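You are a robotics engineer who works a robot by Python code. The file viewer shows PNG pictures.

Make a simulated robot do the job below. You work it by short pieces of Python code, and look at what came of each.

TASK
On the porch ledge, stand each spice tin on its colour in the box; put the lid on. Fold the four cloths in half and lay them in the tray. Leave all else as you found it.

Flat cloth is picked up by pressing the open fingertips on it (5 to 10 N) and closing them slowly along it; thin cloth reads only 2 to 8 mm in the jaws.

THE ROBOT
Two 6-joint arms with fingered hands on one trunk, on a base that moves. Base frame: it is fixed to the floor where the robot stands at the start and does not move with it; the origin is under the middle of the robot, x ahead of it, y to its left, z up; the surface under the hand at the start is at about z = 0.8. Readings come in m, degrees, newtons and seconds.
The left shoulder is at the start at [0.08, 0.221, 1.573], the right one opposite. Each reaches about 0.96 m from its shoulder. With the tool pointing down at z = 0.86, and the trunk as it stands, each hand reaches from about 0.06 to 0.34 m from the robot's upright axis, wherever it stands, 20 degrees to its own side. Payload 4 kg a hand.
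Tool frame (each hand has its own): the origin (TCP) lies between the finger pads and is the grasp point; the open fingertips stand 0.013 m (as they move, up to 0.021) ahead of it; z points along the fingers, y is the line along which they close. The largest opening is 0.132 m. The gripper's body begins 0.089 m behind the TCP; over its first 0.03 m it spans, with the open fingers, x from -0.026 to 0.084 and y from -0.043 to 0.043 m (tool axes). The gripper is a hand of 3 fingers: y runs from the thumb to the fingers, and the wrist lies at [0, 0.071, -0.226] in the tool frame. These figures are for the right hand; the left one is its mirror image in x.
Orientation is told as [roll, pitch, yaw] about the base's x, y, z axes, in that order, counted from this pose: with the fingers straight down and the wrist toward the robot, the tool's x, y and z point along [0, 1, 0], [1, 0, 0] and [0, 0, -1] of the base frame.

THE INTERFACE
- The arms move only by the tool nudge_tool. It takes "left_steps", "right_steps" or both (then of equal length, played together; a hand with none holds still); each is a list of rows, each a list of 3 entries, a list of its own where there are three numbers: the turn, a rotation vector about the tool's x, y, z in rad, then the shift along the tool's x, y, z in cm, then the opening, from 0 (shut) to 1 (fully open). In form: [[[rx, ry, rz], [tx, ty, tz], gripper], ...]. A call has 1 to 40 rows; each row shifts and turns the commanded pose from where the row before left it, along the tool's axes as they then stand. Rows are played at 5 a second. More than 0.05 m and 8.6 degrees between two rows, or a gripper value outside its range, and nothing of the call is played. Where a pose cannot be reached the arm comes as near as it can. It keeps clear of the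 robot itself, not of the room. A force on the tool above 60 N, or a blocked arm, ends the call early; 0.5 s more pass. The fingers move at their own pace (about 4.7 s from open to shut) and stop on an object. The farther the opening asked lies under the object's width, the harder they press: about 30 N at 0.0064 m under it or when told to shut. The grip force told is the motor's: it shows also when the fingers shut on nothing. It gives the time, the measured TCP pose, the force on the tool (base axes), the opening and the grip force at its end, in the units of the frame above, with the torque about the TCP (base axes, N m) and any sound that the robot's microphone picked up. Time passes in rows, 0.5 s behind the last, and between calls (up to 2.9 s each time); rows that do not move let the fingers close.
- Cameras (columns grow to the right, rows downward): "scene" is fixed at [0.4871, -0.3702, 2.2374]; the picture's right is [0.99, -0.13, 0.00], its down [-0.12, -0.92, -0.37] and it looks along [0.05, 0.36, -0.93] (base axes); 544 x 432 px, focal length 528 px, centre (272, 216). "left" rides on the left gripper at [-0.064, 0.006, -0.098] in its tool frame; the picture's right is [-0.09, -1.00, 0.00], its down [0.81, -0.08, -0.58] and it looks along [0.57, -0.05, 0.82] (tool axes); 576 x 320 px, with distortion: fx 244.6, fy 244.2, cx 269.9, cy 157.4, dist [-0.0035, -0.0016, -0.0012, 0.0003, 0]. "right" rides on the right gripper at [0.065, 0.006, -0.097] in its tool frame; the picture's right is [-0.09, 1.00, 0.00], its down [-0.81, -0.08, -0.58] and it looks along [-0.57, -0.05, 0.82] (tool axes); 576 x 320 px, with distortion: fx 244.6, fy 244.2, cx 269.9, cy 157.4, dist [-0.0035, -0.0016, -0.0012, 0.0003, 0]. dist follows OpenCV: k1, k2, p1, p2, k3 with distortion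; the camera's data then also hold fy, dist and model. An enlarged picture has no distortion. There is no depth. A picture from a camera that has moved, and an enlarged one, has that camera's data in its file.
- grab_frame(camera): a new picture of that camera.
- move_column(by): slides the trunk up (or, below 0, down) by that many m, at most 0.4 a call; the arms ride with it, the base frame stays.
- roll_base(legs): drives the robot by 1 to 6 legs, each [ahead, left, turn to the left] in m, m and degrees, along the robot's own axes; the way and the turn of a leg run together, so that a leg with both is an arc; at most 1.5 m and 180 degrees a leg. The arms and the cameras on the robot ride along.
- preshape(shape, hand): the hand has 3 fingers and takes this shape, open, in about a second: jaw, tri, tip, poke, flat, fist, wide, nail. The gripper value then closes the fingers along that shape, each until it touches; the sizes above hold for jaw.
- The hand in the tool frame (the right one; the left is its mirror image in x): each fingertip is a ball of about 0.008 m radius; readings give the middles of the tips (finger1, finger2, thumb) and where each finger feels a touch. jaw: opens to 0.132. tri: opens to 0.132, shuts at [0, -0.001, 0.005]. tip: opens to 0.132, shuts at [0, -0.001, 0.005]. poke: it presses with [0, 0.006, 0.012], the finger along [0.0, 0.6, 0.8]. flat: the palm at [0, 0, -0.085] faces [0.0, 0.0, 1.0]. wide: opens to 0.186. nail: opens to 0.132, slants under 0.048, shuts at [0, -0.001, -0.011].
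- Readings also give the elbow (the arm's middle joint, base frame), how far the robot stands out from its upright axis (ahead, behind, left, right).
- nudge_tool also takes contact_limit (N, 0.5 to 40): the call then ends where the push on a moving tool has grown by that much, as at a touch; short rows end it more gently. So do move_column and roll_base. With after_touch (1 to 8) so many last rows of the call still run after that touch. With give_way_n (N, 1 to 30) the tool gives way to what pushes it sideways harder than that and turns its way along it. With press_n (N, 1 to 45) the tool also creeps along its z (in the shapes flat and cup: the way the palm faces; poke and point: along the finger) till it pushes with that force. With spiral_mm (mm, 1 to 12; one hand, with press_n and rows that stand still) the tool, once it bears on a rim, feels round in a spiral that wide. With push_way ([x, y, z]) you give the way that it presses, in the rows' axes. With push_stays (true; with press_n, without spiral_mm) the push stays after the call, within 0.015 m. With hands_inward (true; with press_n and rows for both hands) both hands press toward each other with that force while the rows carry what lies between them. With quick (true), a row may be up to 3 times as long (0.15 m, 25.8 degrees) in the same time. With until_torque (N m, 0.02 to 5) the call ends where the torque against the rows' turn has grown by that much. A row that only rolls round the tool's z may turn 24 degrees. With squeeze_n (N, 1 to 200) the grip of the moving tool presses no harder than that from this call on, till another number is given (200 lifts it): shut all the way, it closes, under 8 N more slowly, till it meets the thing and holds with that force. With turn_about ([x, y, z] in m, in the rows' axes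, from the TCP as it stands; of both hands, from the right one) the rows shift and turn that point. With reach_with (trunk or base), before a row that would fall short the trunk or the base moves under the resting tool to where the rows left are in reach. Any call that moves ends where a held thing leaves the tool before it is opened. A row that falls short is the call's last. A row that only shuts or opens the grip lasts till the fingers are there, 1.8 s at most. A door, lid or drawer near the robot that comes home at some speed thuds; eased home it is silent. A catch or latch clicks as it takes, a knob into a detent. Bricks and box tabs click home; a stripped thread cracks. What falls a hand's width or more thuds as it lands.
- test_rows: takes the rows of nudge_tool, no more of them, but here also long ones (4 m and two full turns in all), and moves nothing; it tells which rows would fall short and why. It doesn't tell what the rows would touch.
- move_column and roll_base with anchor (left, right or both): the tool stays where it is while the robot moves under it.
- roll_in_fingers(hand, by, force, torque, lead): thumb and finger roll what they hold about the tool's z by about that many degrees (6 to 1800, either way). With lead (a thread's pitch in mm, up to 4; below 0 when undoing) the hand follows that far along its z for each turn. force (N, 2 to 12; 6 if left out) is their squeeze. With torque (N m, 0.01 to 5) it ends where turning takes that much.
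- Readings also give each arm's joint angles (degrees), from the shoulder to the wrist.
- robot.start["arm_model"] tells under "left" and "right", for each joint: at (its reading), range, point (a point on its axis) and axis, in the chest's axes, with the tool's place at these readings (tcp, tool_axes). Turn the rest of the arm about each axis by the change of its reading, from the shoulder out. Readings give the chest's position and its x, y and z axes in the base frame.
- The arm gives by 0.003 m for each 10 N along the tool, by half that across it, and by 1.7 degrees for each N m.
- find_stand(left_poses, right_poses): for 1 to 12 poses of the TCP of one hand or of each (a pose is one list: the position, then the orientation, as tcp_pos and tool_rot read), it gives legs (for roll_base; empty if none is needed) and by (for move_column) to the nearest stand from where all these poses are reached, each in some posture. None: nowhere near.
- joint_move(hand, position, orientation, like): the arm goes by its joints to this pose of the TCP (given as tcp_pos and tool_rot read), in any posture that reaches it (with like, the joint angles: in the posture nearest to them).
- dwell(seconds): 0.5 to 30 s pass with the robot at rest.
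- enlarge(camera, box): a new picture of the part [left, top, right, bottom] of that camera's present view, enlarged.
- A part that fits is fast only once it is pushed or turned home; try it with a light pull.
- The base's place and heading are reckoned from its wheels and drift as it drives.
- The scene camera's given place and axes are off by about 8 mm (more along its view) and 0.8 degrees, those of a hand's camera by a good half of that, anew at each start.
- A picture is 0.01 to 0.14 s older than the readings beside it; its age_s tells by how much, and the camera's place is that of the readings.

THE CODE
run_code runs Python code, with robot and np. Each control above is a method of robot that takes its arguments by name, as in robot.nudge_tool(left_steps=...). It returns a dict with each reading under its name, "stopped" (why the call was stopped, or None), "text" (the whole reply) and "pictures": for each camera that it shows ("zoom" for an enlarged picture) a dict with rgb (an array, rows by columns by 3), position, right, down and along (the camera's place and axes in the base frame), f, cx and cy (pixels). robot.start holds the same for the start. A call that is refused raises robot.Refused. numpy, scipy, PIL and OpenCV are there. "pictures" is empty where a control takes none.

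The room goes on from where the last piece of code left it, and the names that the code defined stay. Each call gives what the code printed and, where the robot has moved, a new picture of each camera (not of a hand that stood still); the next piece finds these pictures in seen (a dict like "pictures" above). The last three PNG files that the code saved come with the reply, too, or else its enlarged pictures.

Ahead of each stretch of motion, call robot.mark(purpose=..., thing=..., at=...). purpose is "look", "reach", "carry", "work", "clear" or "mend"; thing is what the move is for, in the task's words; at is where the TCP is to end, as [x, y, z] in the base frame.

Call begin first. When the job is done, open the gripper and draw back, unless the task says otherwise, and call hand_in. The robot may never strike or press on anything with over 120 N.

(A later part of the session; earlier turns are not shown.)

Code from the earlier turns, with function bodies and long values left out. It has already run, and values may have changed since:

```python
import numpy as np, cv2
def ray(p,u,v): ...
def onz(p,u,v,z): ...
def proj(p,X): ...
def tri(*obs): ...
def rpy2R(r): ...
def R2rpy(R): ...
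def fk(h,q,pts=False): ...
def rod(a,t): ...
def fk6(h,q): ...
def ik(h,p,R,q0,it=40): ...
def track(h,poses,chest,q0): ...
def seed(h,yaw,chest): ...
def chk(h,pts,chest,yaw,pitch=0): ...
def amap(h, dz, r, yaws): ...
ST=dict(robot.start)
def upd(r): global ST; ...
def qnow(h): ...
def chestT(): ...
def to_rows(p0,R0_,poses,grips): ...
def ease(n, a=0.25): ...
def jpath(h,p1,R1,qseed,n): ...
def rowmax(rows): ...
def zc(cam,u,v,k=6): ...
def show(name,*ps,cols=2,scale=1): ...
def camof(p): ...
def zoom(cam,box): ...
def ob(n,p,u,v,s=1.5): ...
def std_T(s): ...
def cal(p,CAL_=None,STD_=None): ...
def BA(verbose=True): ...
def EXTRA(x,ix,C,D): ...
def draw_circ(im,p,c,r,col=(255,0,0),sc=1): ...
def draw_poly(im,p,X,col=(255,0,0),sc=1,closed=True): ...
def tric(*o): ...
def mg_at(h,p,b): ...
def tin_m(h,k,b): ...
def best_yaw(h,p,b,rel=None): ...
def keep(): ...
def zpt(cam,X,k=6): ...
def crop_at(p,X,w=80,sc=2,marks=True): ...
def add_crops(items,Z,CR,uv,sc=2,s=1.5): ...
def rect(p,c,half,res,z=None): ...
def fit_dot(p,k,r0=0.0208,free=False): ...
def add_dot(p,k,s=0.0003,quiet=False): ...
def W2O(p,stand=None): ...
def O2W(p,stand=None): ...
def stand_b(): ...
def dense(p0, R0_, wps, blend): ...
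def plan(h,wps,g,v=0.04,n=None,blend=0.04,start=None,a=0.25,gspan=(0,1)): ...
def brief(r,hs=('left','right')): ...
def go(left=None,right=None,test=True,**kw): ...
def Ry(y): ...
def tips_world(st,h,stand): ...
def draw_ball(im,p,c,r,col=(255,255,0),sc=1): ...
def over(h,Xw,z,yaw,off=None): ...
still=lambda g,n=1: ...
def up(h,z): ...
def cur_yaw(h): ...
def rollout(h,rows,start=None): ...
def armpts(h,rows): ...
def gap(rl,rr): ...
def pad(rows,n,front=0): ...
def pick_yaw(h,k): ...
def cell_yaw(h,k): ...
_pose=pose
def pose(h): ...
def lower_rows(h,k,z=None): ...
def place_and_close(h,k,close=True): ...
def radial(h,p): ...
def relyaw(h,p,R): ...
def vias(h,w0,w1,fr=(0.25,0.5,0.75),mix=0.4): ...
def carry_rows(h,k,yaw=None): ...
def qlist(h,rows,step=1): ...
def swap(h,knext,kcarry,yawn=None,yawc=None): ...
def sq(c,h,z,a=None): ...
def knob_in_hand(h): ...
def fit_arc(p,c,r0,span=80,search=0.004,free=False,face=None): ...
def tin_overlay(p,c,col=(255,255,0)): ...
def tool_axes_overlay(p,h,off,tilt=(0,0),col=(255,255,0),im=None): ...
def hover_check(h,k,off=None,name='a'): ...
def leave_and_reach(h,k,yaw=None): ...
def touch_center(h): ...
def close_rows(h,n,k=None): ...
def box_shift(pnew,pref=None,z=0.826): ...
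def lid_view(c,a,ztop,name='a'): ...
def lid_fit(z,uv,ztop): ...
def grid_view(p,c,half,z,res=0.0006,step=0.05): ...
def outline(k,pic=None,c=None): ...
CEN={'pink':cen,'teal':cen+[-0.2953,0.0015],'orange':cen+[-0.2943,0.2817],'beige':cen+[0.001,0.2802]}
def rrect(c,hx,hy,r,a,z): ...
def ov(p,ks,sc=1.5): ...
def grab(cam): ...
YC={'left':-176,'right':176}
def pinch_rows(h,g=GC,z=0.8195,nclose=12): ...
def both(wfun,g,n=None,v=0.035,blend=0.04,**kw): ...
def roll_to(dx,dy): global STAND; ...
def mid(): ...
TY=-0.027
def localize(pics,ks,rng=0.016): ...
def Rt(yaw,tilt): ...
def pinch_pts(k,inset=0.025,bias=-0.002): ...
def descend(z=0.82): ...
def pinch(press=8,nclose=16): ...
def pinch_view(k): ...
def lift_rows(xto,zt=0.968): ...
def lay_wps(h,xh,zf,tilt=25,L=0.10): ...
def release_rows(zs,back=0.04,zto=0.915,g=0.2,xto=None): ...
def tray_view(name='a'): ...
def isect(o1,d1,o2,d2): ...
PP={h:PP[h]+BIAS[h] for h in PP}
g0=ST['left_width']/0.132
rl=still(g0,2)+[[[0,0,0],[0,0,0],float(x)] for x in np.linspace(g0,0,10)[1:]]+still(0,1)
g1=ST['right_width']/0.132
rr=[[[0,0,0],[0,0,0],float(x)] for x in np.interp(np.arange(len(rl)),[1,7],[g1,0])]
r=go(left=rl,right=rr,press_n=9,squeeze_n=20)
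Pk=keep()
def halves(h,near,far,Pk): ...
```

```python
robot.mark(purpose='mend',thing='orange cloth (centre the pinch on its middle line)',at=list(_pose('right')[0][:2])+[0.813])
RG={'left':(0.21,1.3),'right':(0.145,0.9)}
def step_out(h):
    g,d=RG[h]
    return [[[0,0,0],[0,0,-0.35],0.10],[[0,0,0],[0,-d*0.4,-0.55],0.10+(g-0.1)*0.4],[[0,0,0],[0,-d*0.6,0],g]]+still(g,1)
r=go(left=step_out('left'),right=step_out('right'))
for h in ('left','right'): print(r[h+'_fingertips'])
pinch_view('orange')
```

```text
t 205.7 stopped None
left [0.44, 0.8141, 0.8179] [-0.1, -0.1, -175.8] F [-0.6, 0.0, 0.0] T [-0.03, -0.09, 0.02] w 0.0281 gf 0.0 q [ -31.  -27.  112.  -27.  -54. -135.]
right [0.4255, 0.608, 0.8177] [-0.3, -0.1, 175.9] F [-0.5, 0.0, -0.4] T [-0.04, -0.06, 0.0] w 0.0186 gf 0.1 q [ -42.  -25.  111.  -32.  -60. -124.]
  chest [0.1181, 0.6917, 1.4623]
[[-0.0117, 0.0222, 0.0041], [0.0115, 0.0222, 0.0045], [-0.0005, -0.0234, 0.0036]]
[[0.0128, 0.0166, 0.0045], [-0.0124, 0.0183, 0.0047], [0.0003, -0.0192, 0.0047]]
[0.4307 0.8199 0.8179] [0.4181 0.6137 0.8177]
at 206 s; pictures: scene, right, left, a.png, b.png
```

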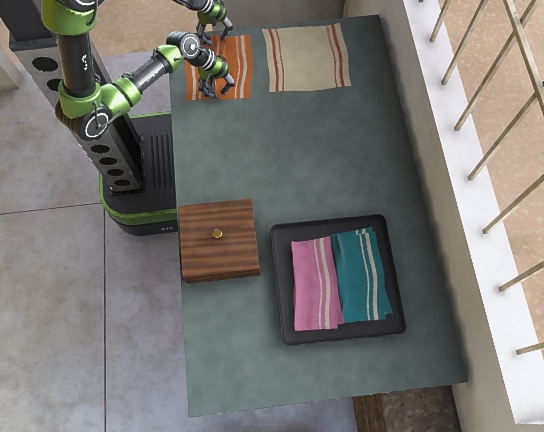

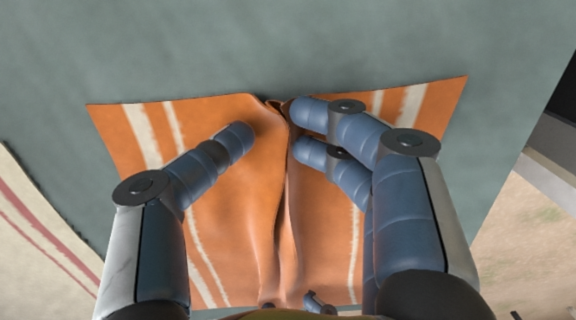

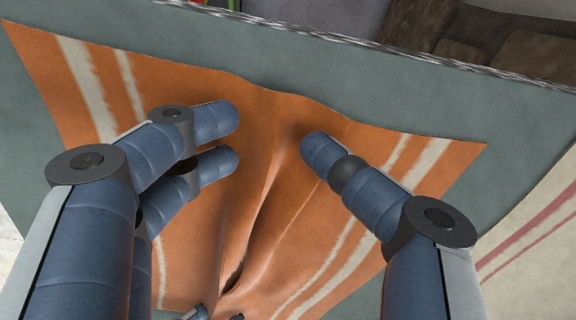

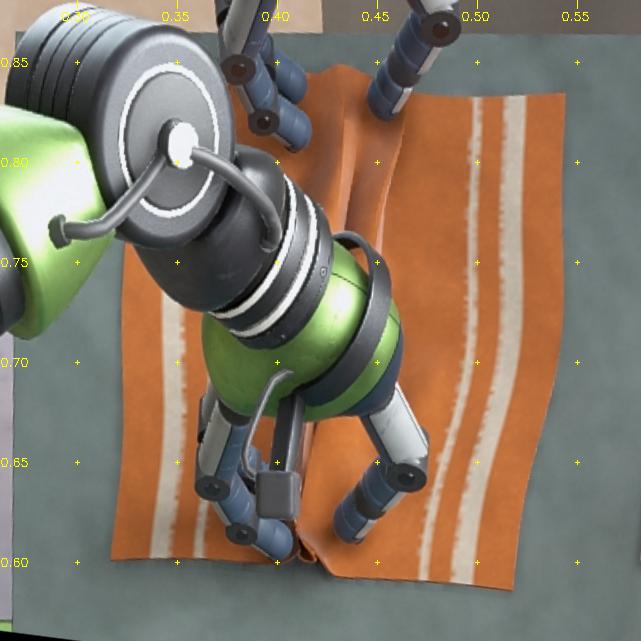

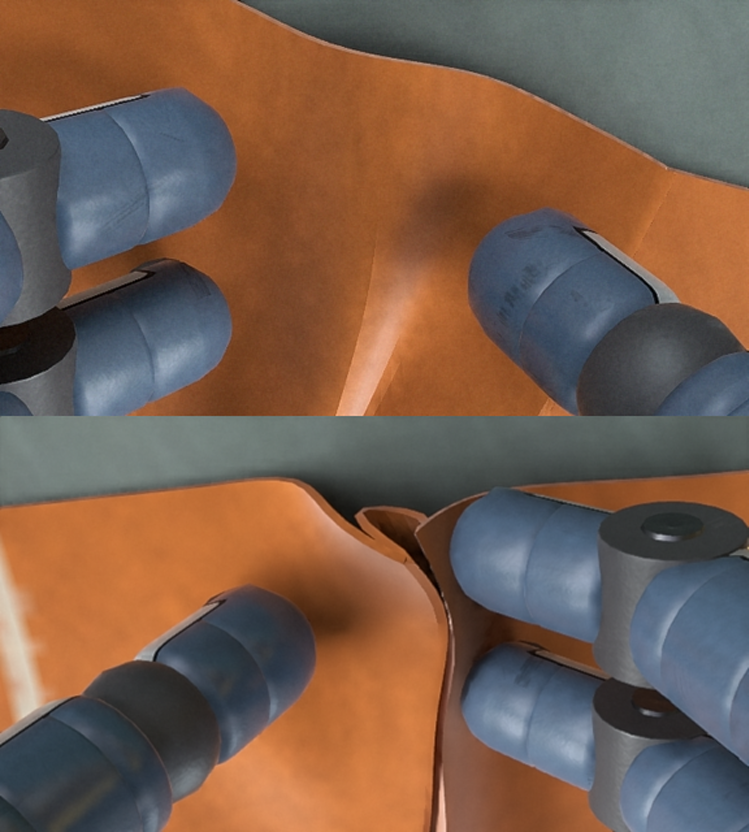

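```python
gl=0.485
rl=[[[0,0,0],[0,0,-0.9],0.21],[[0,0,0],[0,-0.38,0],gl],[[0,0,0],[0,0,0],gl],[[0,0,0],[0,0,0],gl],[[0,0,0],[0,0,0],gl],[[0,0,0],[0,0,0],gl],[[0,0,0],[0,0,0.7],gl]]
r=go(left=rl); print(r['left_fingertips']); pinch_view('orange')
```

```text
t 207.5 stopped None
left [0.4443, 0.8148, 0.8201] [-0.2, -0.1, -175.9] F [0.0, -0.6, 0.2] T [0.06, 0.02, 0.01] w 0.0635 gf 0.1 q [ -30.  -26.  112.  -27.  -54. -136.]
  chest [0.1182, 0.6917, 1.4623]
[[-0.0115, 0.0389, 0.0053], [0.0125, 0.0401, 0.0046], [0.0003, -0.0402, 0.0048]]
[0.435  0.8207 0.8201] [0.4181 0.6136 0.8175]
at 208 s; pictures: scene, left, a.png, b.png
```

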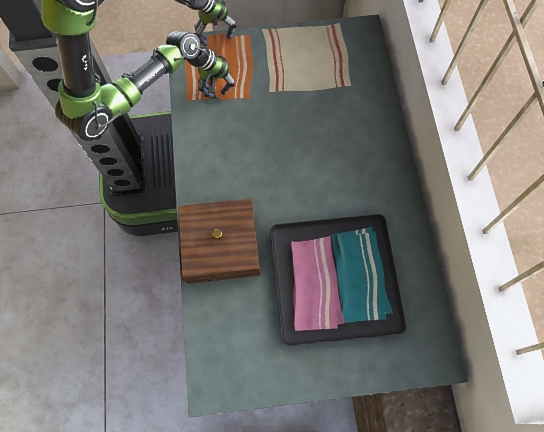

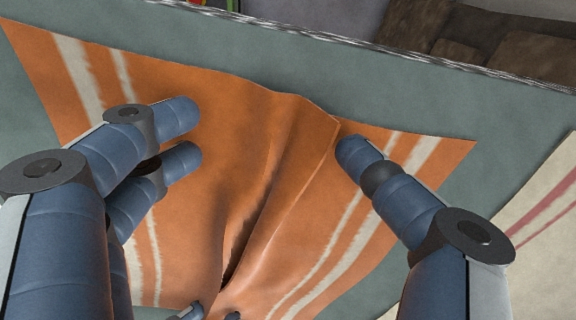

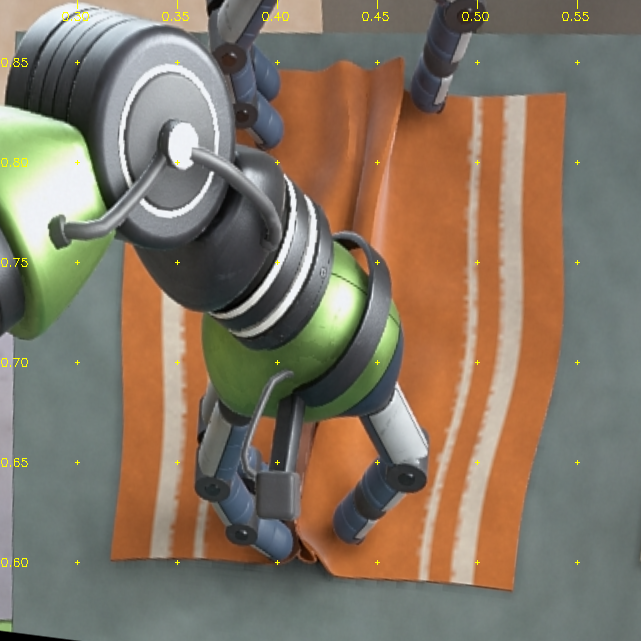

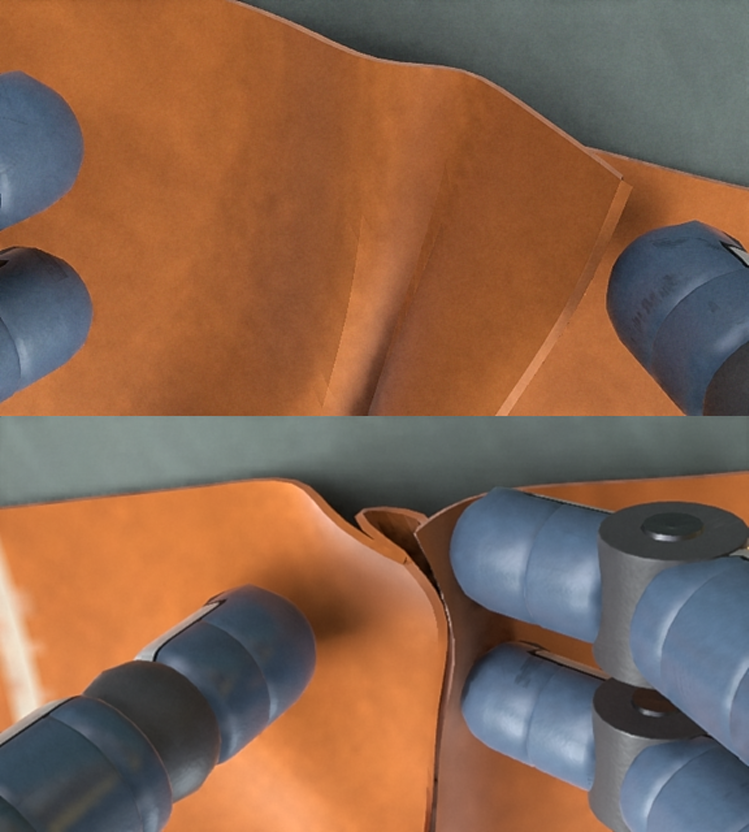

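```python
n=11
rl=[[[0,0,0],[0,0,0.35],gl]]+still(gl,3)+[[[0,0,0],[0,1.2/n,0],float(x)] for x in np.linspace(gl,0,n+1)[1:]]+still(0,1)
gr=0.145
rr=[[[0,0,0],[0,0,0.15],gr]]+still(gr,3)+[[[0,0,0],[0,0,0],float(x)] for x in np.interp(np.arange(n),[4,10],[gr,0])]+still(0,1)
r=go(left=rl,right=rr,press_n=9,squeeze_n=20)
for h in ('left','right'): print(r[h+'_fingertips'])
pinch_view('orange')
```

```text
t 211.0 stopped None
left [0.4339, 0.8129, 0.8125] [-0.1, 0.3, -175.9] F [2.0, 1.2, 10.7] T [-0.05, -0.1, 0.01] w 0.0129 gf 19.9 q [ -32.  -28.  111.  -29.  -53. -132.]
right [0.4249, 0.6085, 0.8125] [-0.3, 0.0, 175.9] F [-2.6, 1.3, 8.7] T [-0.08, -0.02, -0.01] w 0.0103 gf 20.2 q [ -42.  -25.  110.  -32.  -59. -123.]
  chest [0.1168, 0.6919, 1.4624]
[[-0.0114, 0.009, 0.0029], [0.0117, 0.0086, 0.0028], [0.0, -0.0072, -0.0011]]
[[0.0124, 0.0091, 0.0026], [-0.0124, 0.0081, 0.004], [0.0003, -0.0048, -0.0003]]
[0.4246 0.8187 0.8125] [0.4175 0.6142 0.8125]
at 211 s; pictures: scene, right, left, a.png, b.png
```

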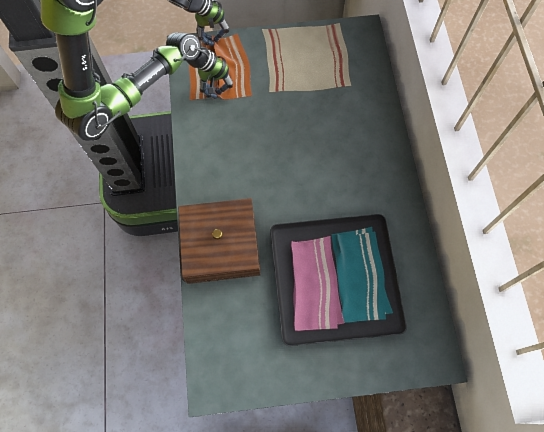

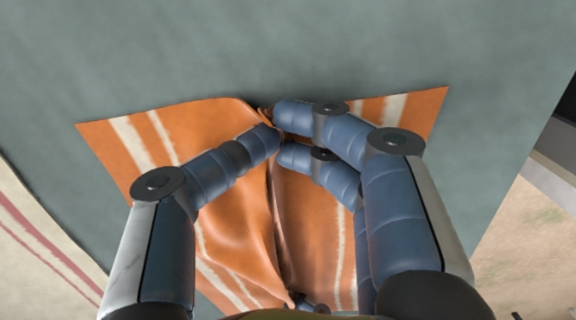

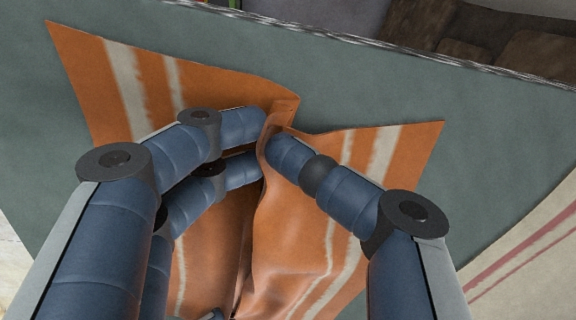

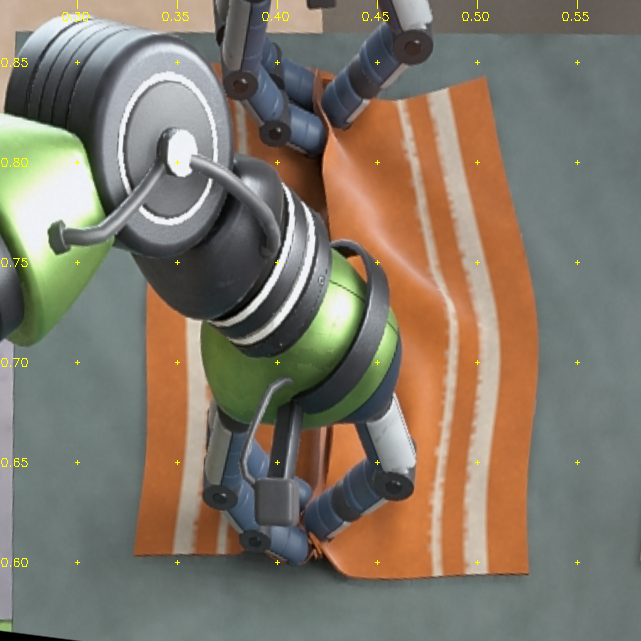

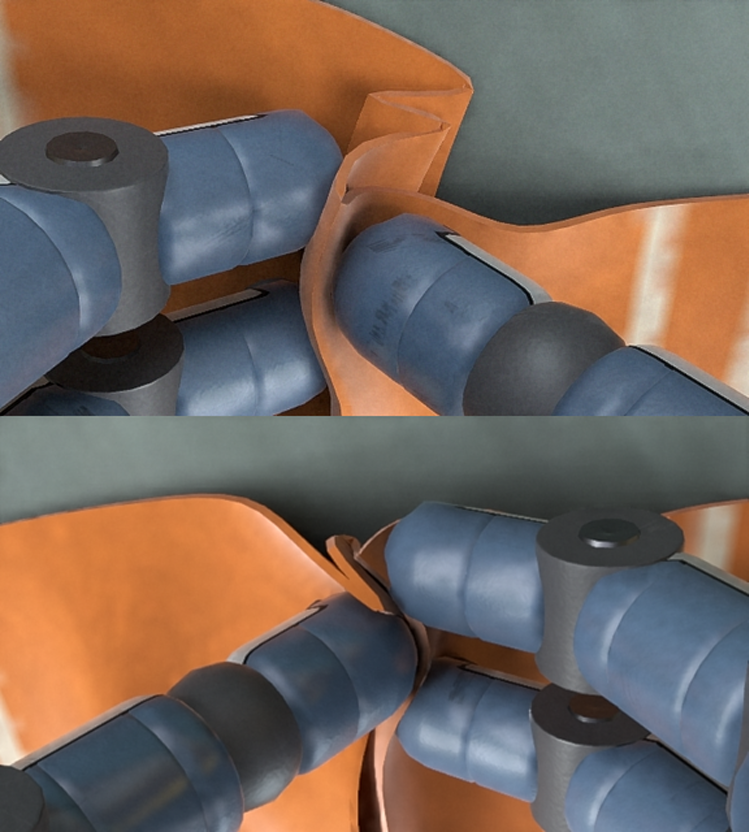

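```python
robot.mark(purpose='mend',thing='orange cloth (draw the pleats flat)',at=list(_pose('right')[0][:2])+[0.814])
n=8
rl=[[[0,0,0],[0,0,0],float(x)] for x in np.linspace(0.08,0.72,n+1)[1:]]
rr=[[[0,0,0],[0,0.0,0],float(x)] for x in np.linspace(0.08,0.52,n+1)[1:]]
r=go(left=rl,right=rr,press_n=6)
for h in ('left','right'): print(r[h+'_fingertips'])
pinch_view('orange')
```

```text
t 218.9 stopped None
left [0.4311, 0.8132, 0.8144] [-0.2, -0.5, -175.8] F [-3.7, -0.4, 4.9] T [-0.06, 0.19, 0.05] w 0.0562 gf 1.4 q [ -32.  -28.  112.  -28.  -54. -133.]
right [0.4269, 0.6085, 0.815] [-0.4, -0.1, 175.9] F [2.7, -0.1, 7.1] T [-0.01, 0.0, 0.01] w 0.0768 gf 0.1 q [ -42.  -25.  110.  -32.  -59. -124.]
  chest [0.1175, 0.6915, 1.4623]
[[-0.0124, 0.0447, 0.0048], [0.0124, 0.0337, 0.0054], [0.0007, -0.0324, 0.0036]]
[[0.0115, 0.0475, 0.0047], [-0.0117, 0.0481, 0.0053], [-0.0012, -0.046, 0.0041]]
[0.4218 0.819  0.8144] [0.4195 0.6142 0.815 ]
at 219 s; pictures: scene, right, left, a.png, b.png
```

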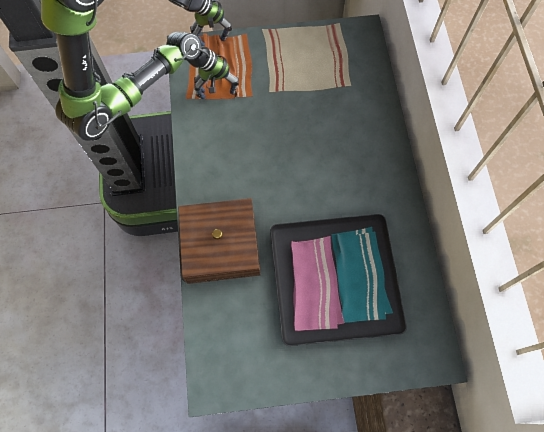

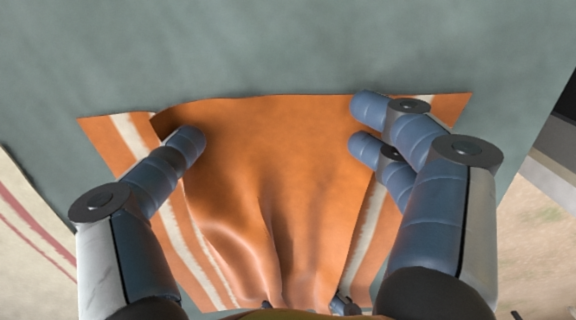

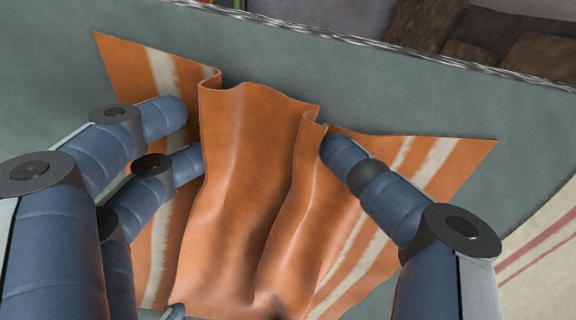

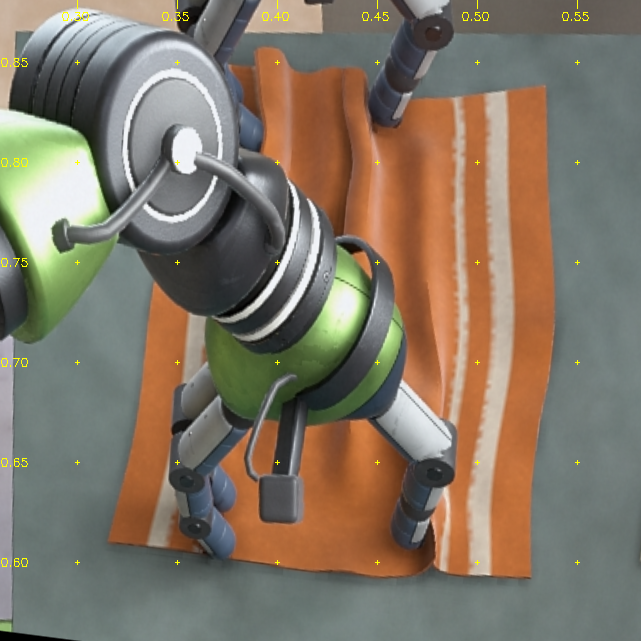

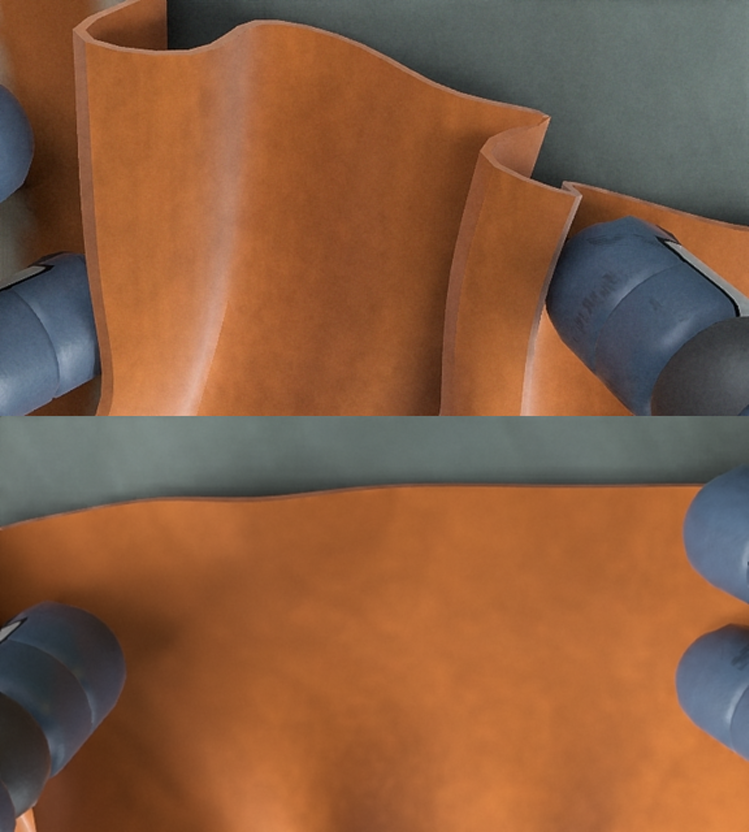

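```python
GC=0.43
BIAS={'left':np.array([0.004,0,0]),'right':np.array([0.002,0,0])}
PP=pinch_pts('beige'); PP={h:PP[h]+BIAS[h] for h in PP}; print(PP)
TILT={'left':-0.8,'right':0.0}
def wf(h):
    p,R=pose(h); t=W2O(PP[h])
    return [(np.r_[p[:2],0.875],Ry(YC[h])),(np.r_[t[:2],0.875],Rt(YC[h],TILT[h])),(np.r_[t[:2],0.826],Rt(YC[h],TILT[h]))]
a=both(wf,GC,v=0.04,blend=0.035)
g_r=ST['right_width']/0.132
for i in range(4): a['right'][i][2]=g_r
print(len(a['left']),gap(a['left'],a['right']))
robot.mark(purpose='reach',thing='beige cloth',at=list(W2O(PP['right'])[:2])+[0.814])
r=go(**a)
```

```text
{'left': array([0.7219, 0.8194, 0.802 ]), 'right': array([0.7154, 0.6134, 0.802 ])}
14 (np.float64(0.195), 2, np.float64(12.3), np.float64(17.6))
t 223.2 stopped None
left [0.7324, 0.811, 0.8261] [0.0, -0.3, -175.9] F [0.1, 0.3, 0.4] T [-0.08, 0.01, 0.01] w 0.0562 gf 0.1 q [ -13.   15.   72.  -14.  -49. -157.]
right [0.721, 0.6039, 0.8226] [0.2, -0.1, 175.9] F [-0.3, 0.5, 0.2] T [-0.11, -0.02, -0.01] w 0.057 gf 0.1 q [ -17.   15.   72.  -18.  -50. -152.]
  chest [0.1212, 0.6917, 1.4623]
at 223 s; pictures: scene, right, left
```

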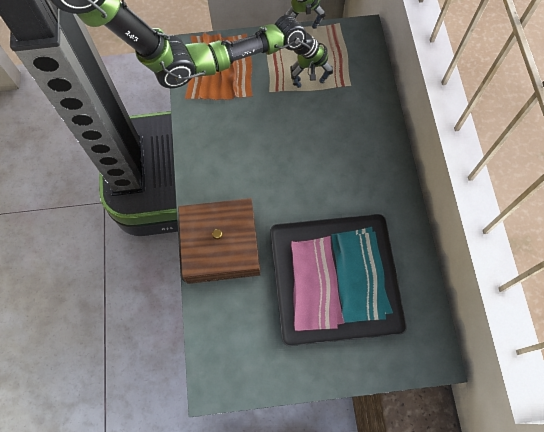

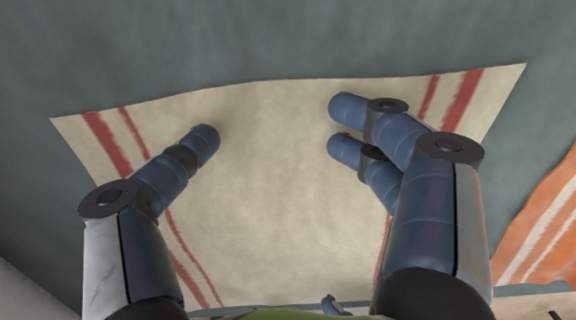

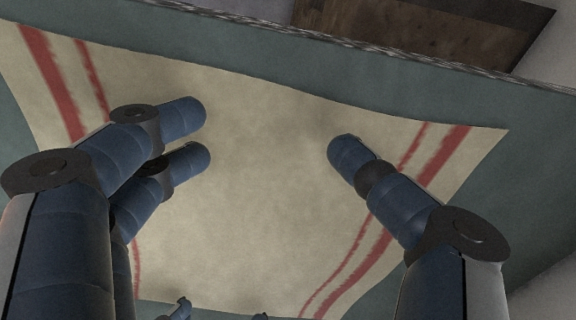

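```python
Pk=keep(); localize([Pk['left'],Pk['right']],['beige'],rng=0.006)
show('a',ov(Pk['left'],['beige']),ov(Pk['right'],['beige']),cols=1)
print({h:(O2W(_pose(h)[0])-PP[h]).round(4) for h in PP})
zo=zoom('scene',[165,20,275,110]); show('b',grid_view(zo,CEN['orange'],0.16,0.802,res=0.0005))
```

```text
stand [-2.6  7.4  9.3] -> [ 3.6  7.5 15.5]
{'left': array([0.003 , 0.0011, 0.0241]), 'right': array([ 0.0014, -0.0001,  0.0206])}
at 223 s; pictures: a.png, b.png
```

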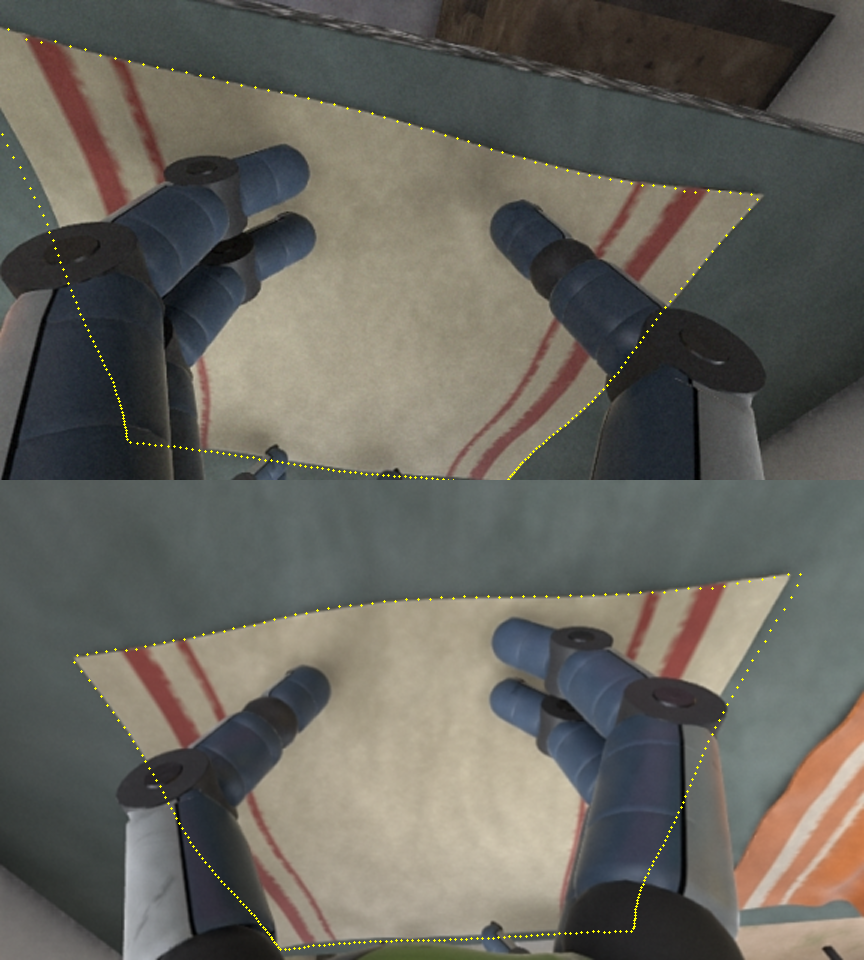

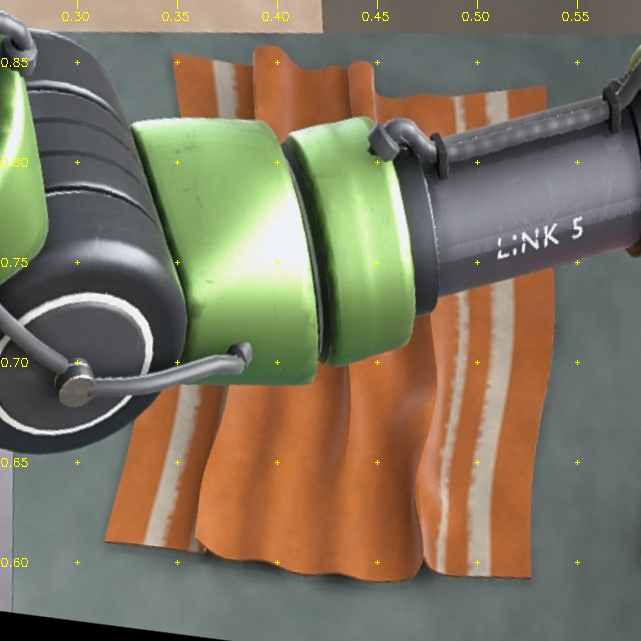

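```python
robot.mark(purpose='work',thing='beige cloth (pinch up its middle line to fold it)',at=list(W2O(PP['right'])[:2])+[0.813])
a={h:pinch_rows(h,GC,0.817,11) for h in ('left','right')}; a['left'][0][1][1]=0.15
r=go(**a,press_n=9,squeeze_n=20)
for h in ('left','right'): print(r[h+'_fingertips'])
pinch_view('beige')
```

```text
t 229.0 stopped None
left [0.7295, 0.8103, 0.8126] [0.1, -0.3, -175.9] F [-4.5, 0.4, 7.5] T [-0.01, 0.02, 0.01] w 0.0133 gf 19.6 q [ -13.   16.   68.  -15.  -46. -156.]
right [0.7198, 0.6049, 0.8124] [0.1, -0.2, 175.9] F [-7.2, 0.5, 10.9] T [0.05, 0.14, 0.01] w 0.0118 gf 20.0 q [ -17.   16.   68.  -18.  -48. -151.]
  chest [0.1167, 0.692, 1.4624]
[[-0.0115, 0.0115, 0.0023], [0.0119, 0.0099, 0.003], [0.0001, -0.0073, -0.0002]]
[[0.0118, 0.0102, 0.0022], [-0.0126, 0.0079, 0.0027], [0.0, -0.0053, -0.0002]]
[0.7221 0.8198 0.8126] [0.7155 0.6142 0.8124]
at 229 s; pictures: scene, right, left, a.png, b.png
```

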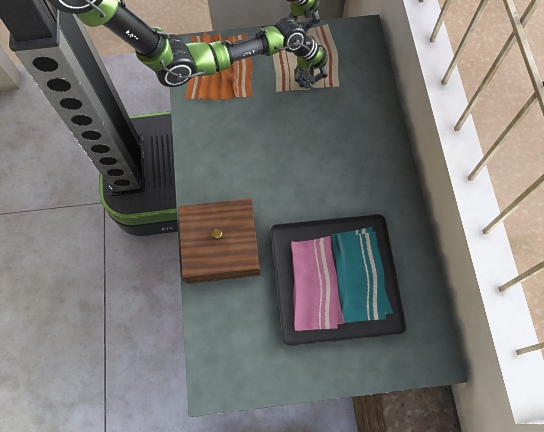

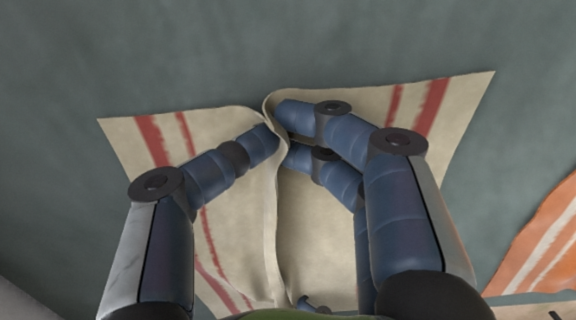

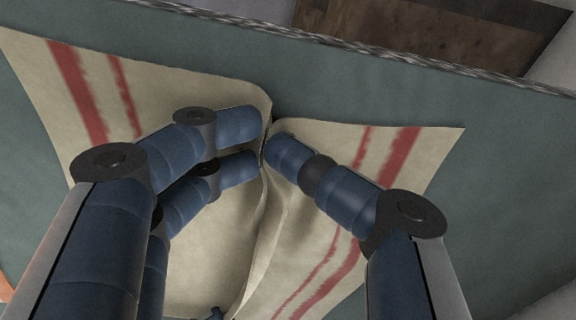

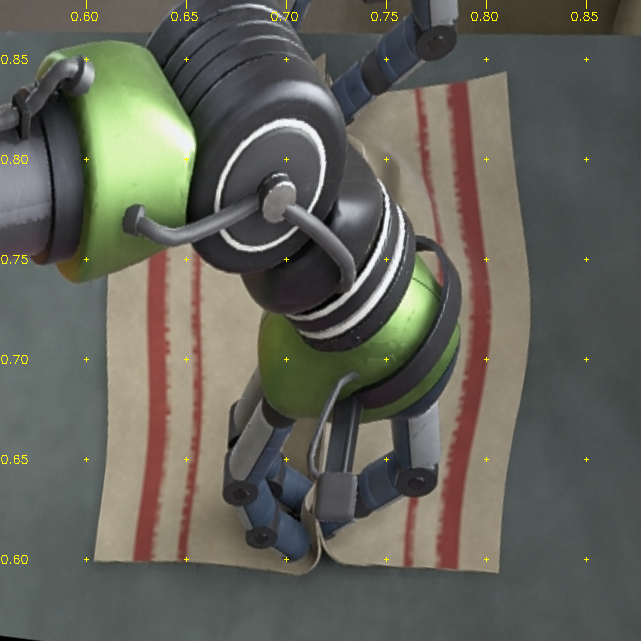

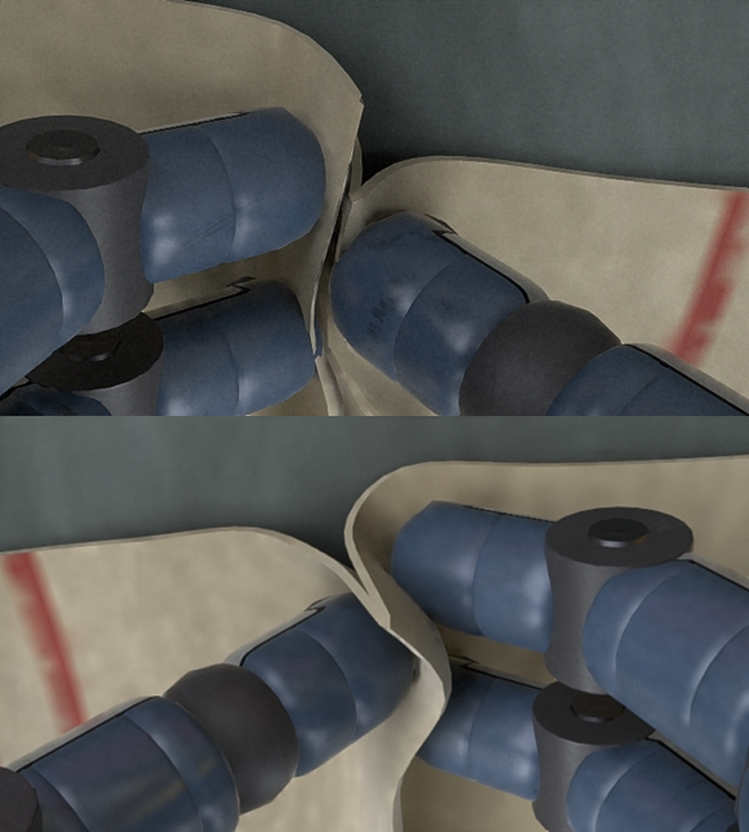

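```python
a=lift_rows(0.72,0.977)
robot.mark(purpose='work',thing='beige cloth (lift by its middle line, folding it in half)',at=[0.72,0.605,0.973])
r=go(**a)
```

```text
t 231.0 stopped None
left [0.7307, 0.811, 0.9733] [0.1, -0.2, -175.9] F [-0.3, -0.6, -0.3] T [-0.04, -0.05, 0.01] w 0.0129 gf 20.4 q [ -13.   16.   95.  -11.  -73. -163.]
right [0.7206, 0.6044, 0.9726] [0.2, -0.1, 175.9] F [-0.6, 0.7, -0.3] T [-0.04, -0.11, -0.02] w 0.0087 gf 19.8 q [ -17.   16.   95.  -14.  -74. -159.]
  chest [0.1213, 0.6918, 1.4623]
at 231 s; pictures: scene, right, left
```

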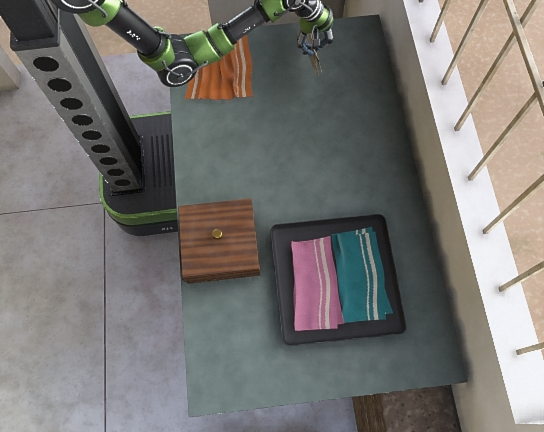

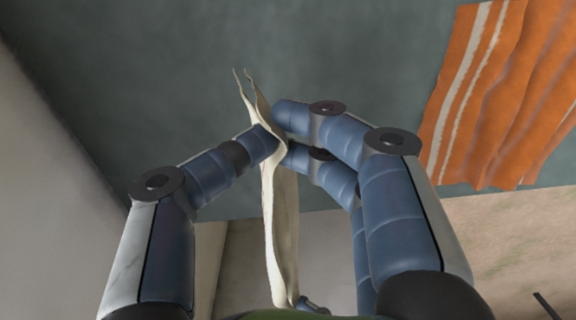

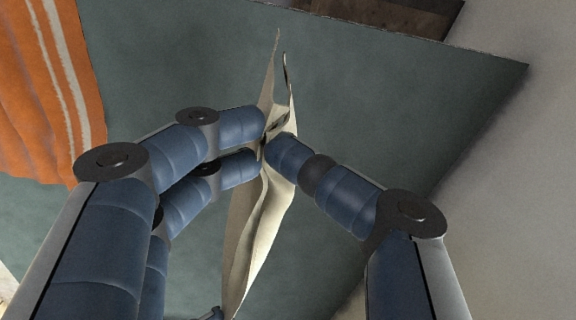

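```python
Pk=keep()
robot.mark(purpose='carry',thing='folded beige cloth',at=[0.72,-0.13,0.836])
r=roll_to(0.055,TY-mid()[1])
```

```text
t 235.6 stopped None
left [0.7865, 0.0574, 0.9726] [-0.2, -0.2, -177.3] F [-0.5, -0.2, -0.4] T [-0.06, -0.08, 0.01] w 0.0129 gf 20.2 q [ -13.   16.   95.  -11.  -73. -164.]
right [0.7728, -0.1488, 0.9726] [0.2, -0.1, 175.0] F [-0.5, 0.5, -0.4] T [-0.03, -0.09, 0.0] w 0.0087 gf 19.8 q [ -17.   16.   95.  -14.  -74. -159.]
  chest [0.175, -0.0513, 1.4623]
[0.1723, -0.0544, -0.8]
at 236 s; pictures: scene, right, left
```

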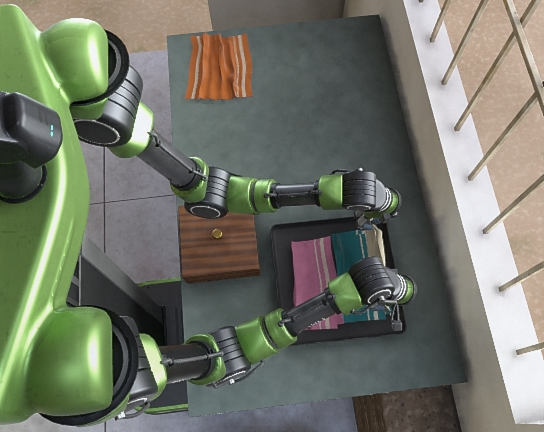

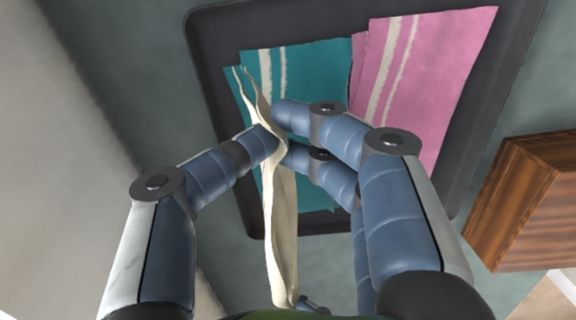

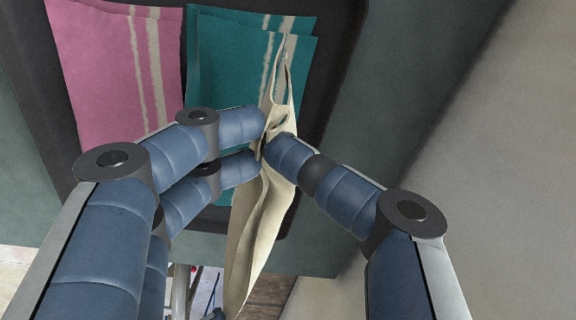

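```python
Pk=keep(); localize([Pk['left'],Pk['right']],['tray'])
show('a',ov(Pk['left'],['tray']),ov(Pk['right'],['tray']),cols=1)
HALF=np.linalg.norm((_pose('left')[0]-_pose('right')[0])[:2])/2
def lay_wps(h,xh,zf,tilt=25,L=0.10,lead=0.03,za=None):
    s=1 if h=='left' else -1; half=HALF
    def P(x,z): 
        a=np.radians(-1.0); c=np.array([x,TY-(x-0.69)*0.02]); return W2O([c[0]-np.sin(a)*s*half,c[1]+np.cos(a)*s*half,z])
    return [(P(xh+lead,za or zf+L+0.028),Rt(YC[h],12)),(P(xh-0.022,zf+L-0.002),Rt(YC[h],18)),(P(xh-L,zf+0.025),Rt(YC[h],tilt))]
a=both(lambda h:lay_wps(h,0.823,0.811,L=0.107,lead=0.012,za=0.955),0,v=0.018,blend=0.015)
print(HALF,len(a['left']),gap(a['left'],a['right'])); print(robot.test_rows(left_steps=a['left'],right_steps=a['right'])['text'])
```

```text
stand [ 3.6  7.5 15.5] -> [-4.5  7.9 18. ]
0.10332730762000913 18 (np.float64(0.196), 0, np.float64(8.3), np.float64(12.8))
every row is in reach
left fingertips at the last pose, as now bent (base frame): [[0.713, 0.076, 0.829], [0.714, 0.052, 0.83], [0.728, 0.065, 0.839]]
right fingertips at the last pose, as now bent (base frame): [[0.709, -0.153, 0.83], [0.71, -0.129, 0.83], [0.719, -0.142, 0.838]]
at 236 s; pictures: scene, a.png
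```

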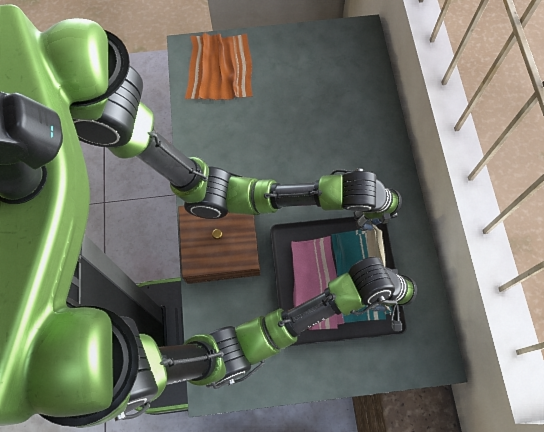

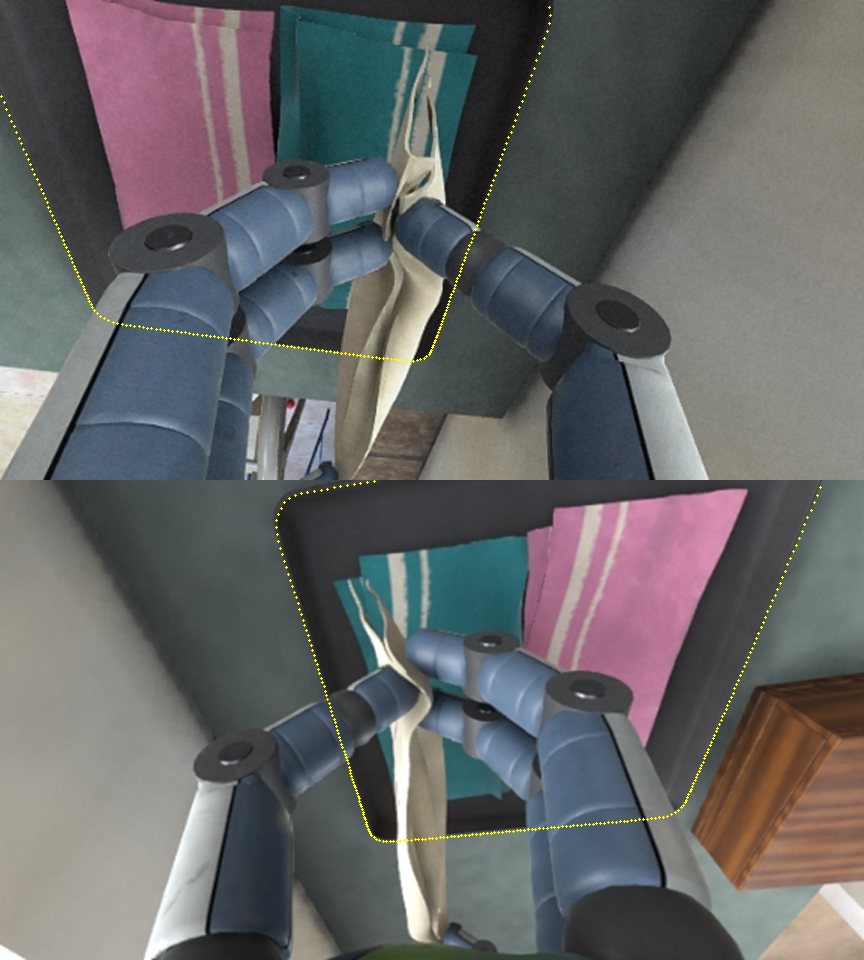

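```python
r=go(**a)
```

```text
t 240.2 stopped None
left [0.7208, 0.0647, 0.8364] [1.9, 25.0, -175.7] F [-0.3, 0.8, 0.7] T [-0.21, -0.04, -0.13] w 0.0125 gf 19.9 q [ -18.   -8.   92.  -46.  -28. -126.]
right [0.7145, -0.1417, 0.8358] [-1.9, 24.8, 175.4] F [0.3, -0.3, -1.3] T [0.1, -0.08, 0.04] w 0.0084 gf 20.0 q [ -25.   -6.   90.  -51.  -32. -120.]
  chest [0.1729, -0.0526, 1.4623]
at 240 s; pictures: scene, right, left
```

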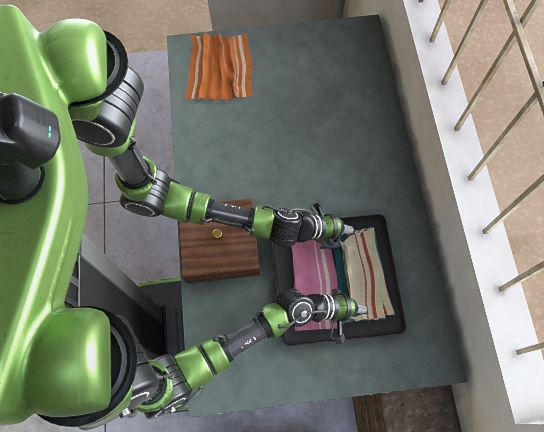

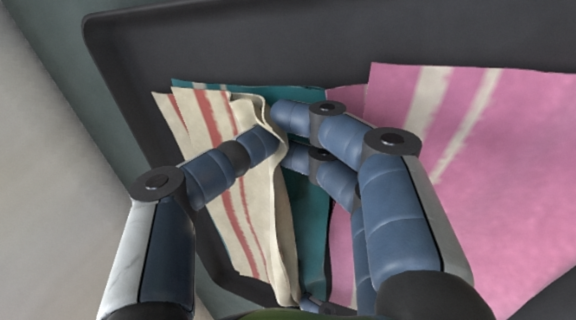

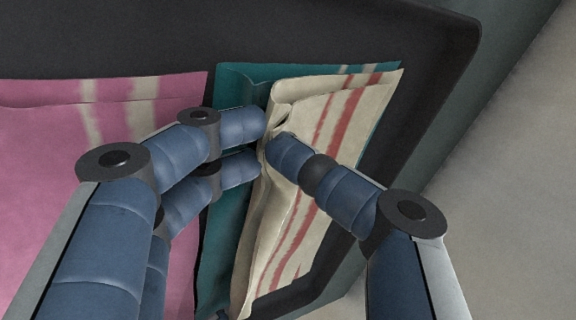

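```python
Pk=keep()
GC=0.2
a=release_rows(0.845,back=0.045,zto=0.915); print(len(a['left']),rowmax(a['left']))
robot.mark(purpose='clear',thing='folded beige cloth',at=[0.67,-0.142,0.915])
r=go(**a)
zt=tray_view()
zo=zoom('scene',[165,20,275,110]); show('b',grid_view(zo,CEN['orange'],0.16,0.802,res=0.0005))
```

```text
14 (np.float64(1.7699764084402665), np.float64(3.3804059347116864))
t 244.1 stopped None
left [0.6762, 0.0652, 0.9149] [-0.2, 0.0, -175.9] F [-0.1, 0.2, -0.3] T [-0.06, -0.04, -0.01] w 0.0255 gf 0.1 q [ -16.   -2.  107.  -15.  -68. -158.]
right [0.6692, -0.1419, 0.9148] [-0.3, 0.3, 176.2] F [-0.7, 0.0, 0.1] T [-0.02, -0.11, -0.02] w 0.027 gf 0.0 q [ -22.   -1.  106.  -17.  -68. -154.]
  chest [0.1735, -0.0526, 1.4623]
at 244 s; pictures: scene, right, left, a.png, b.png
```

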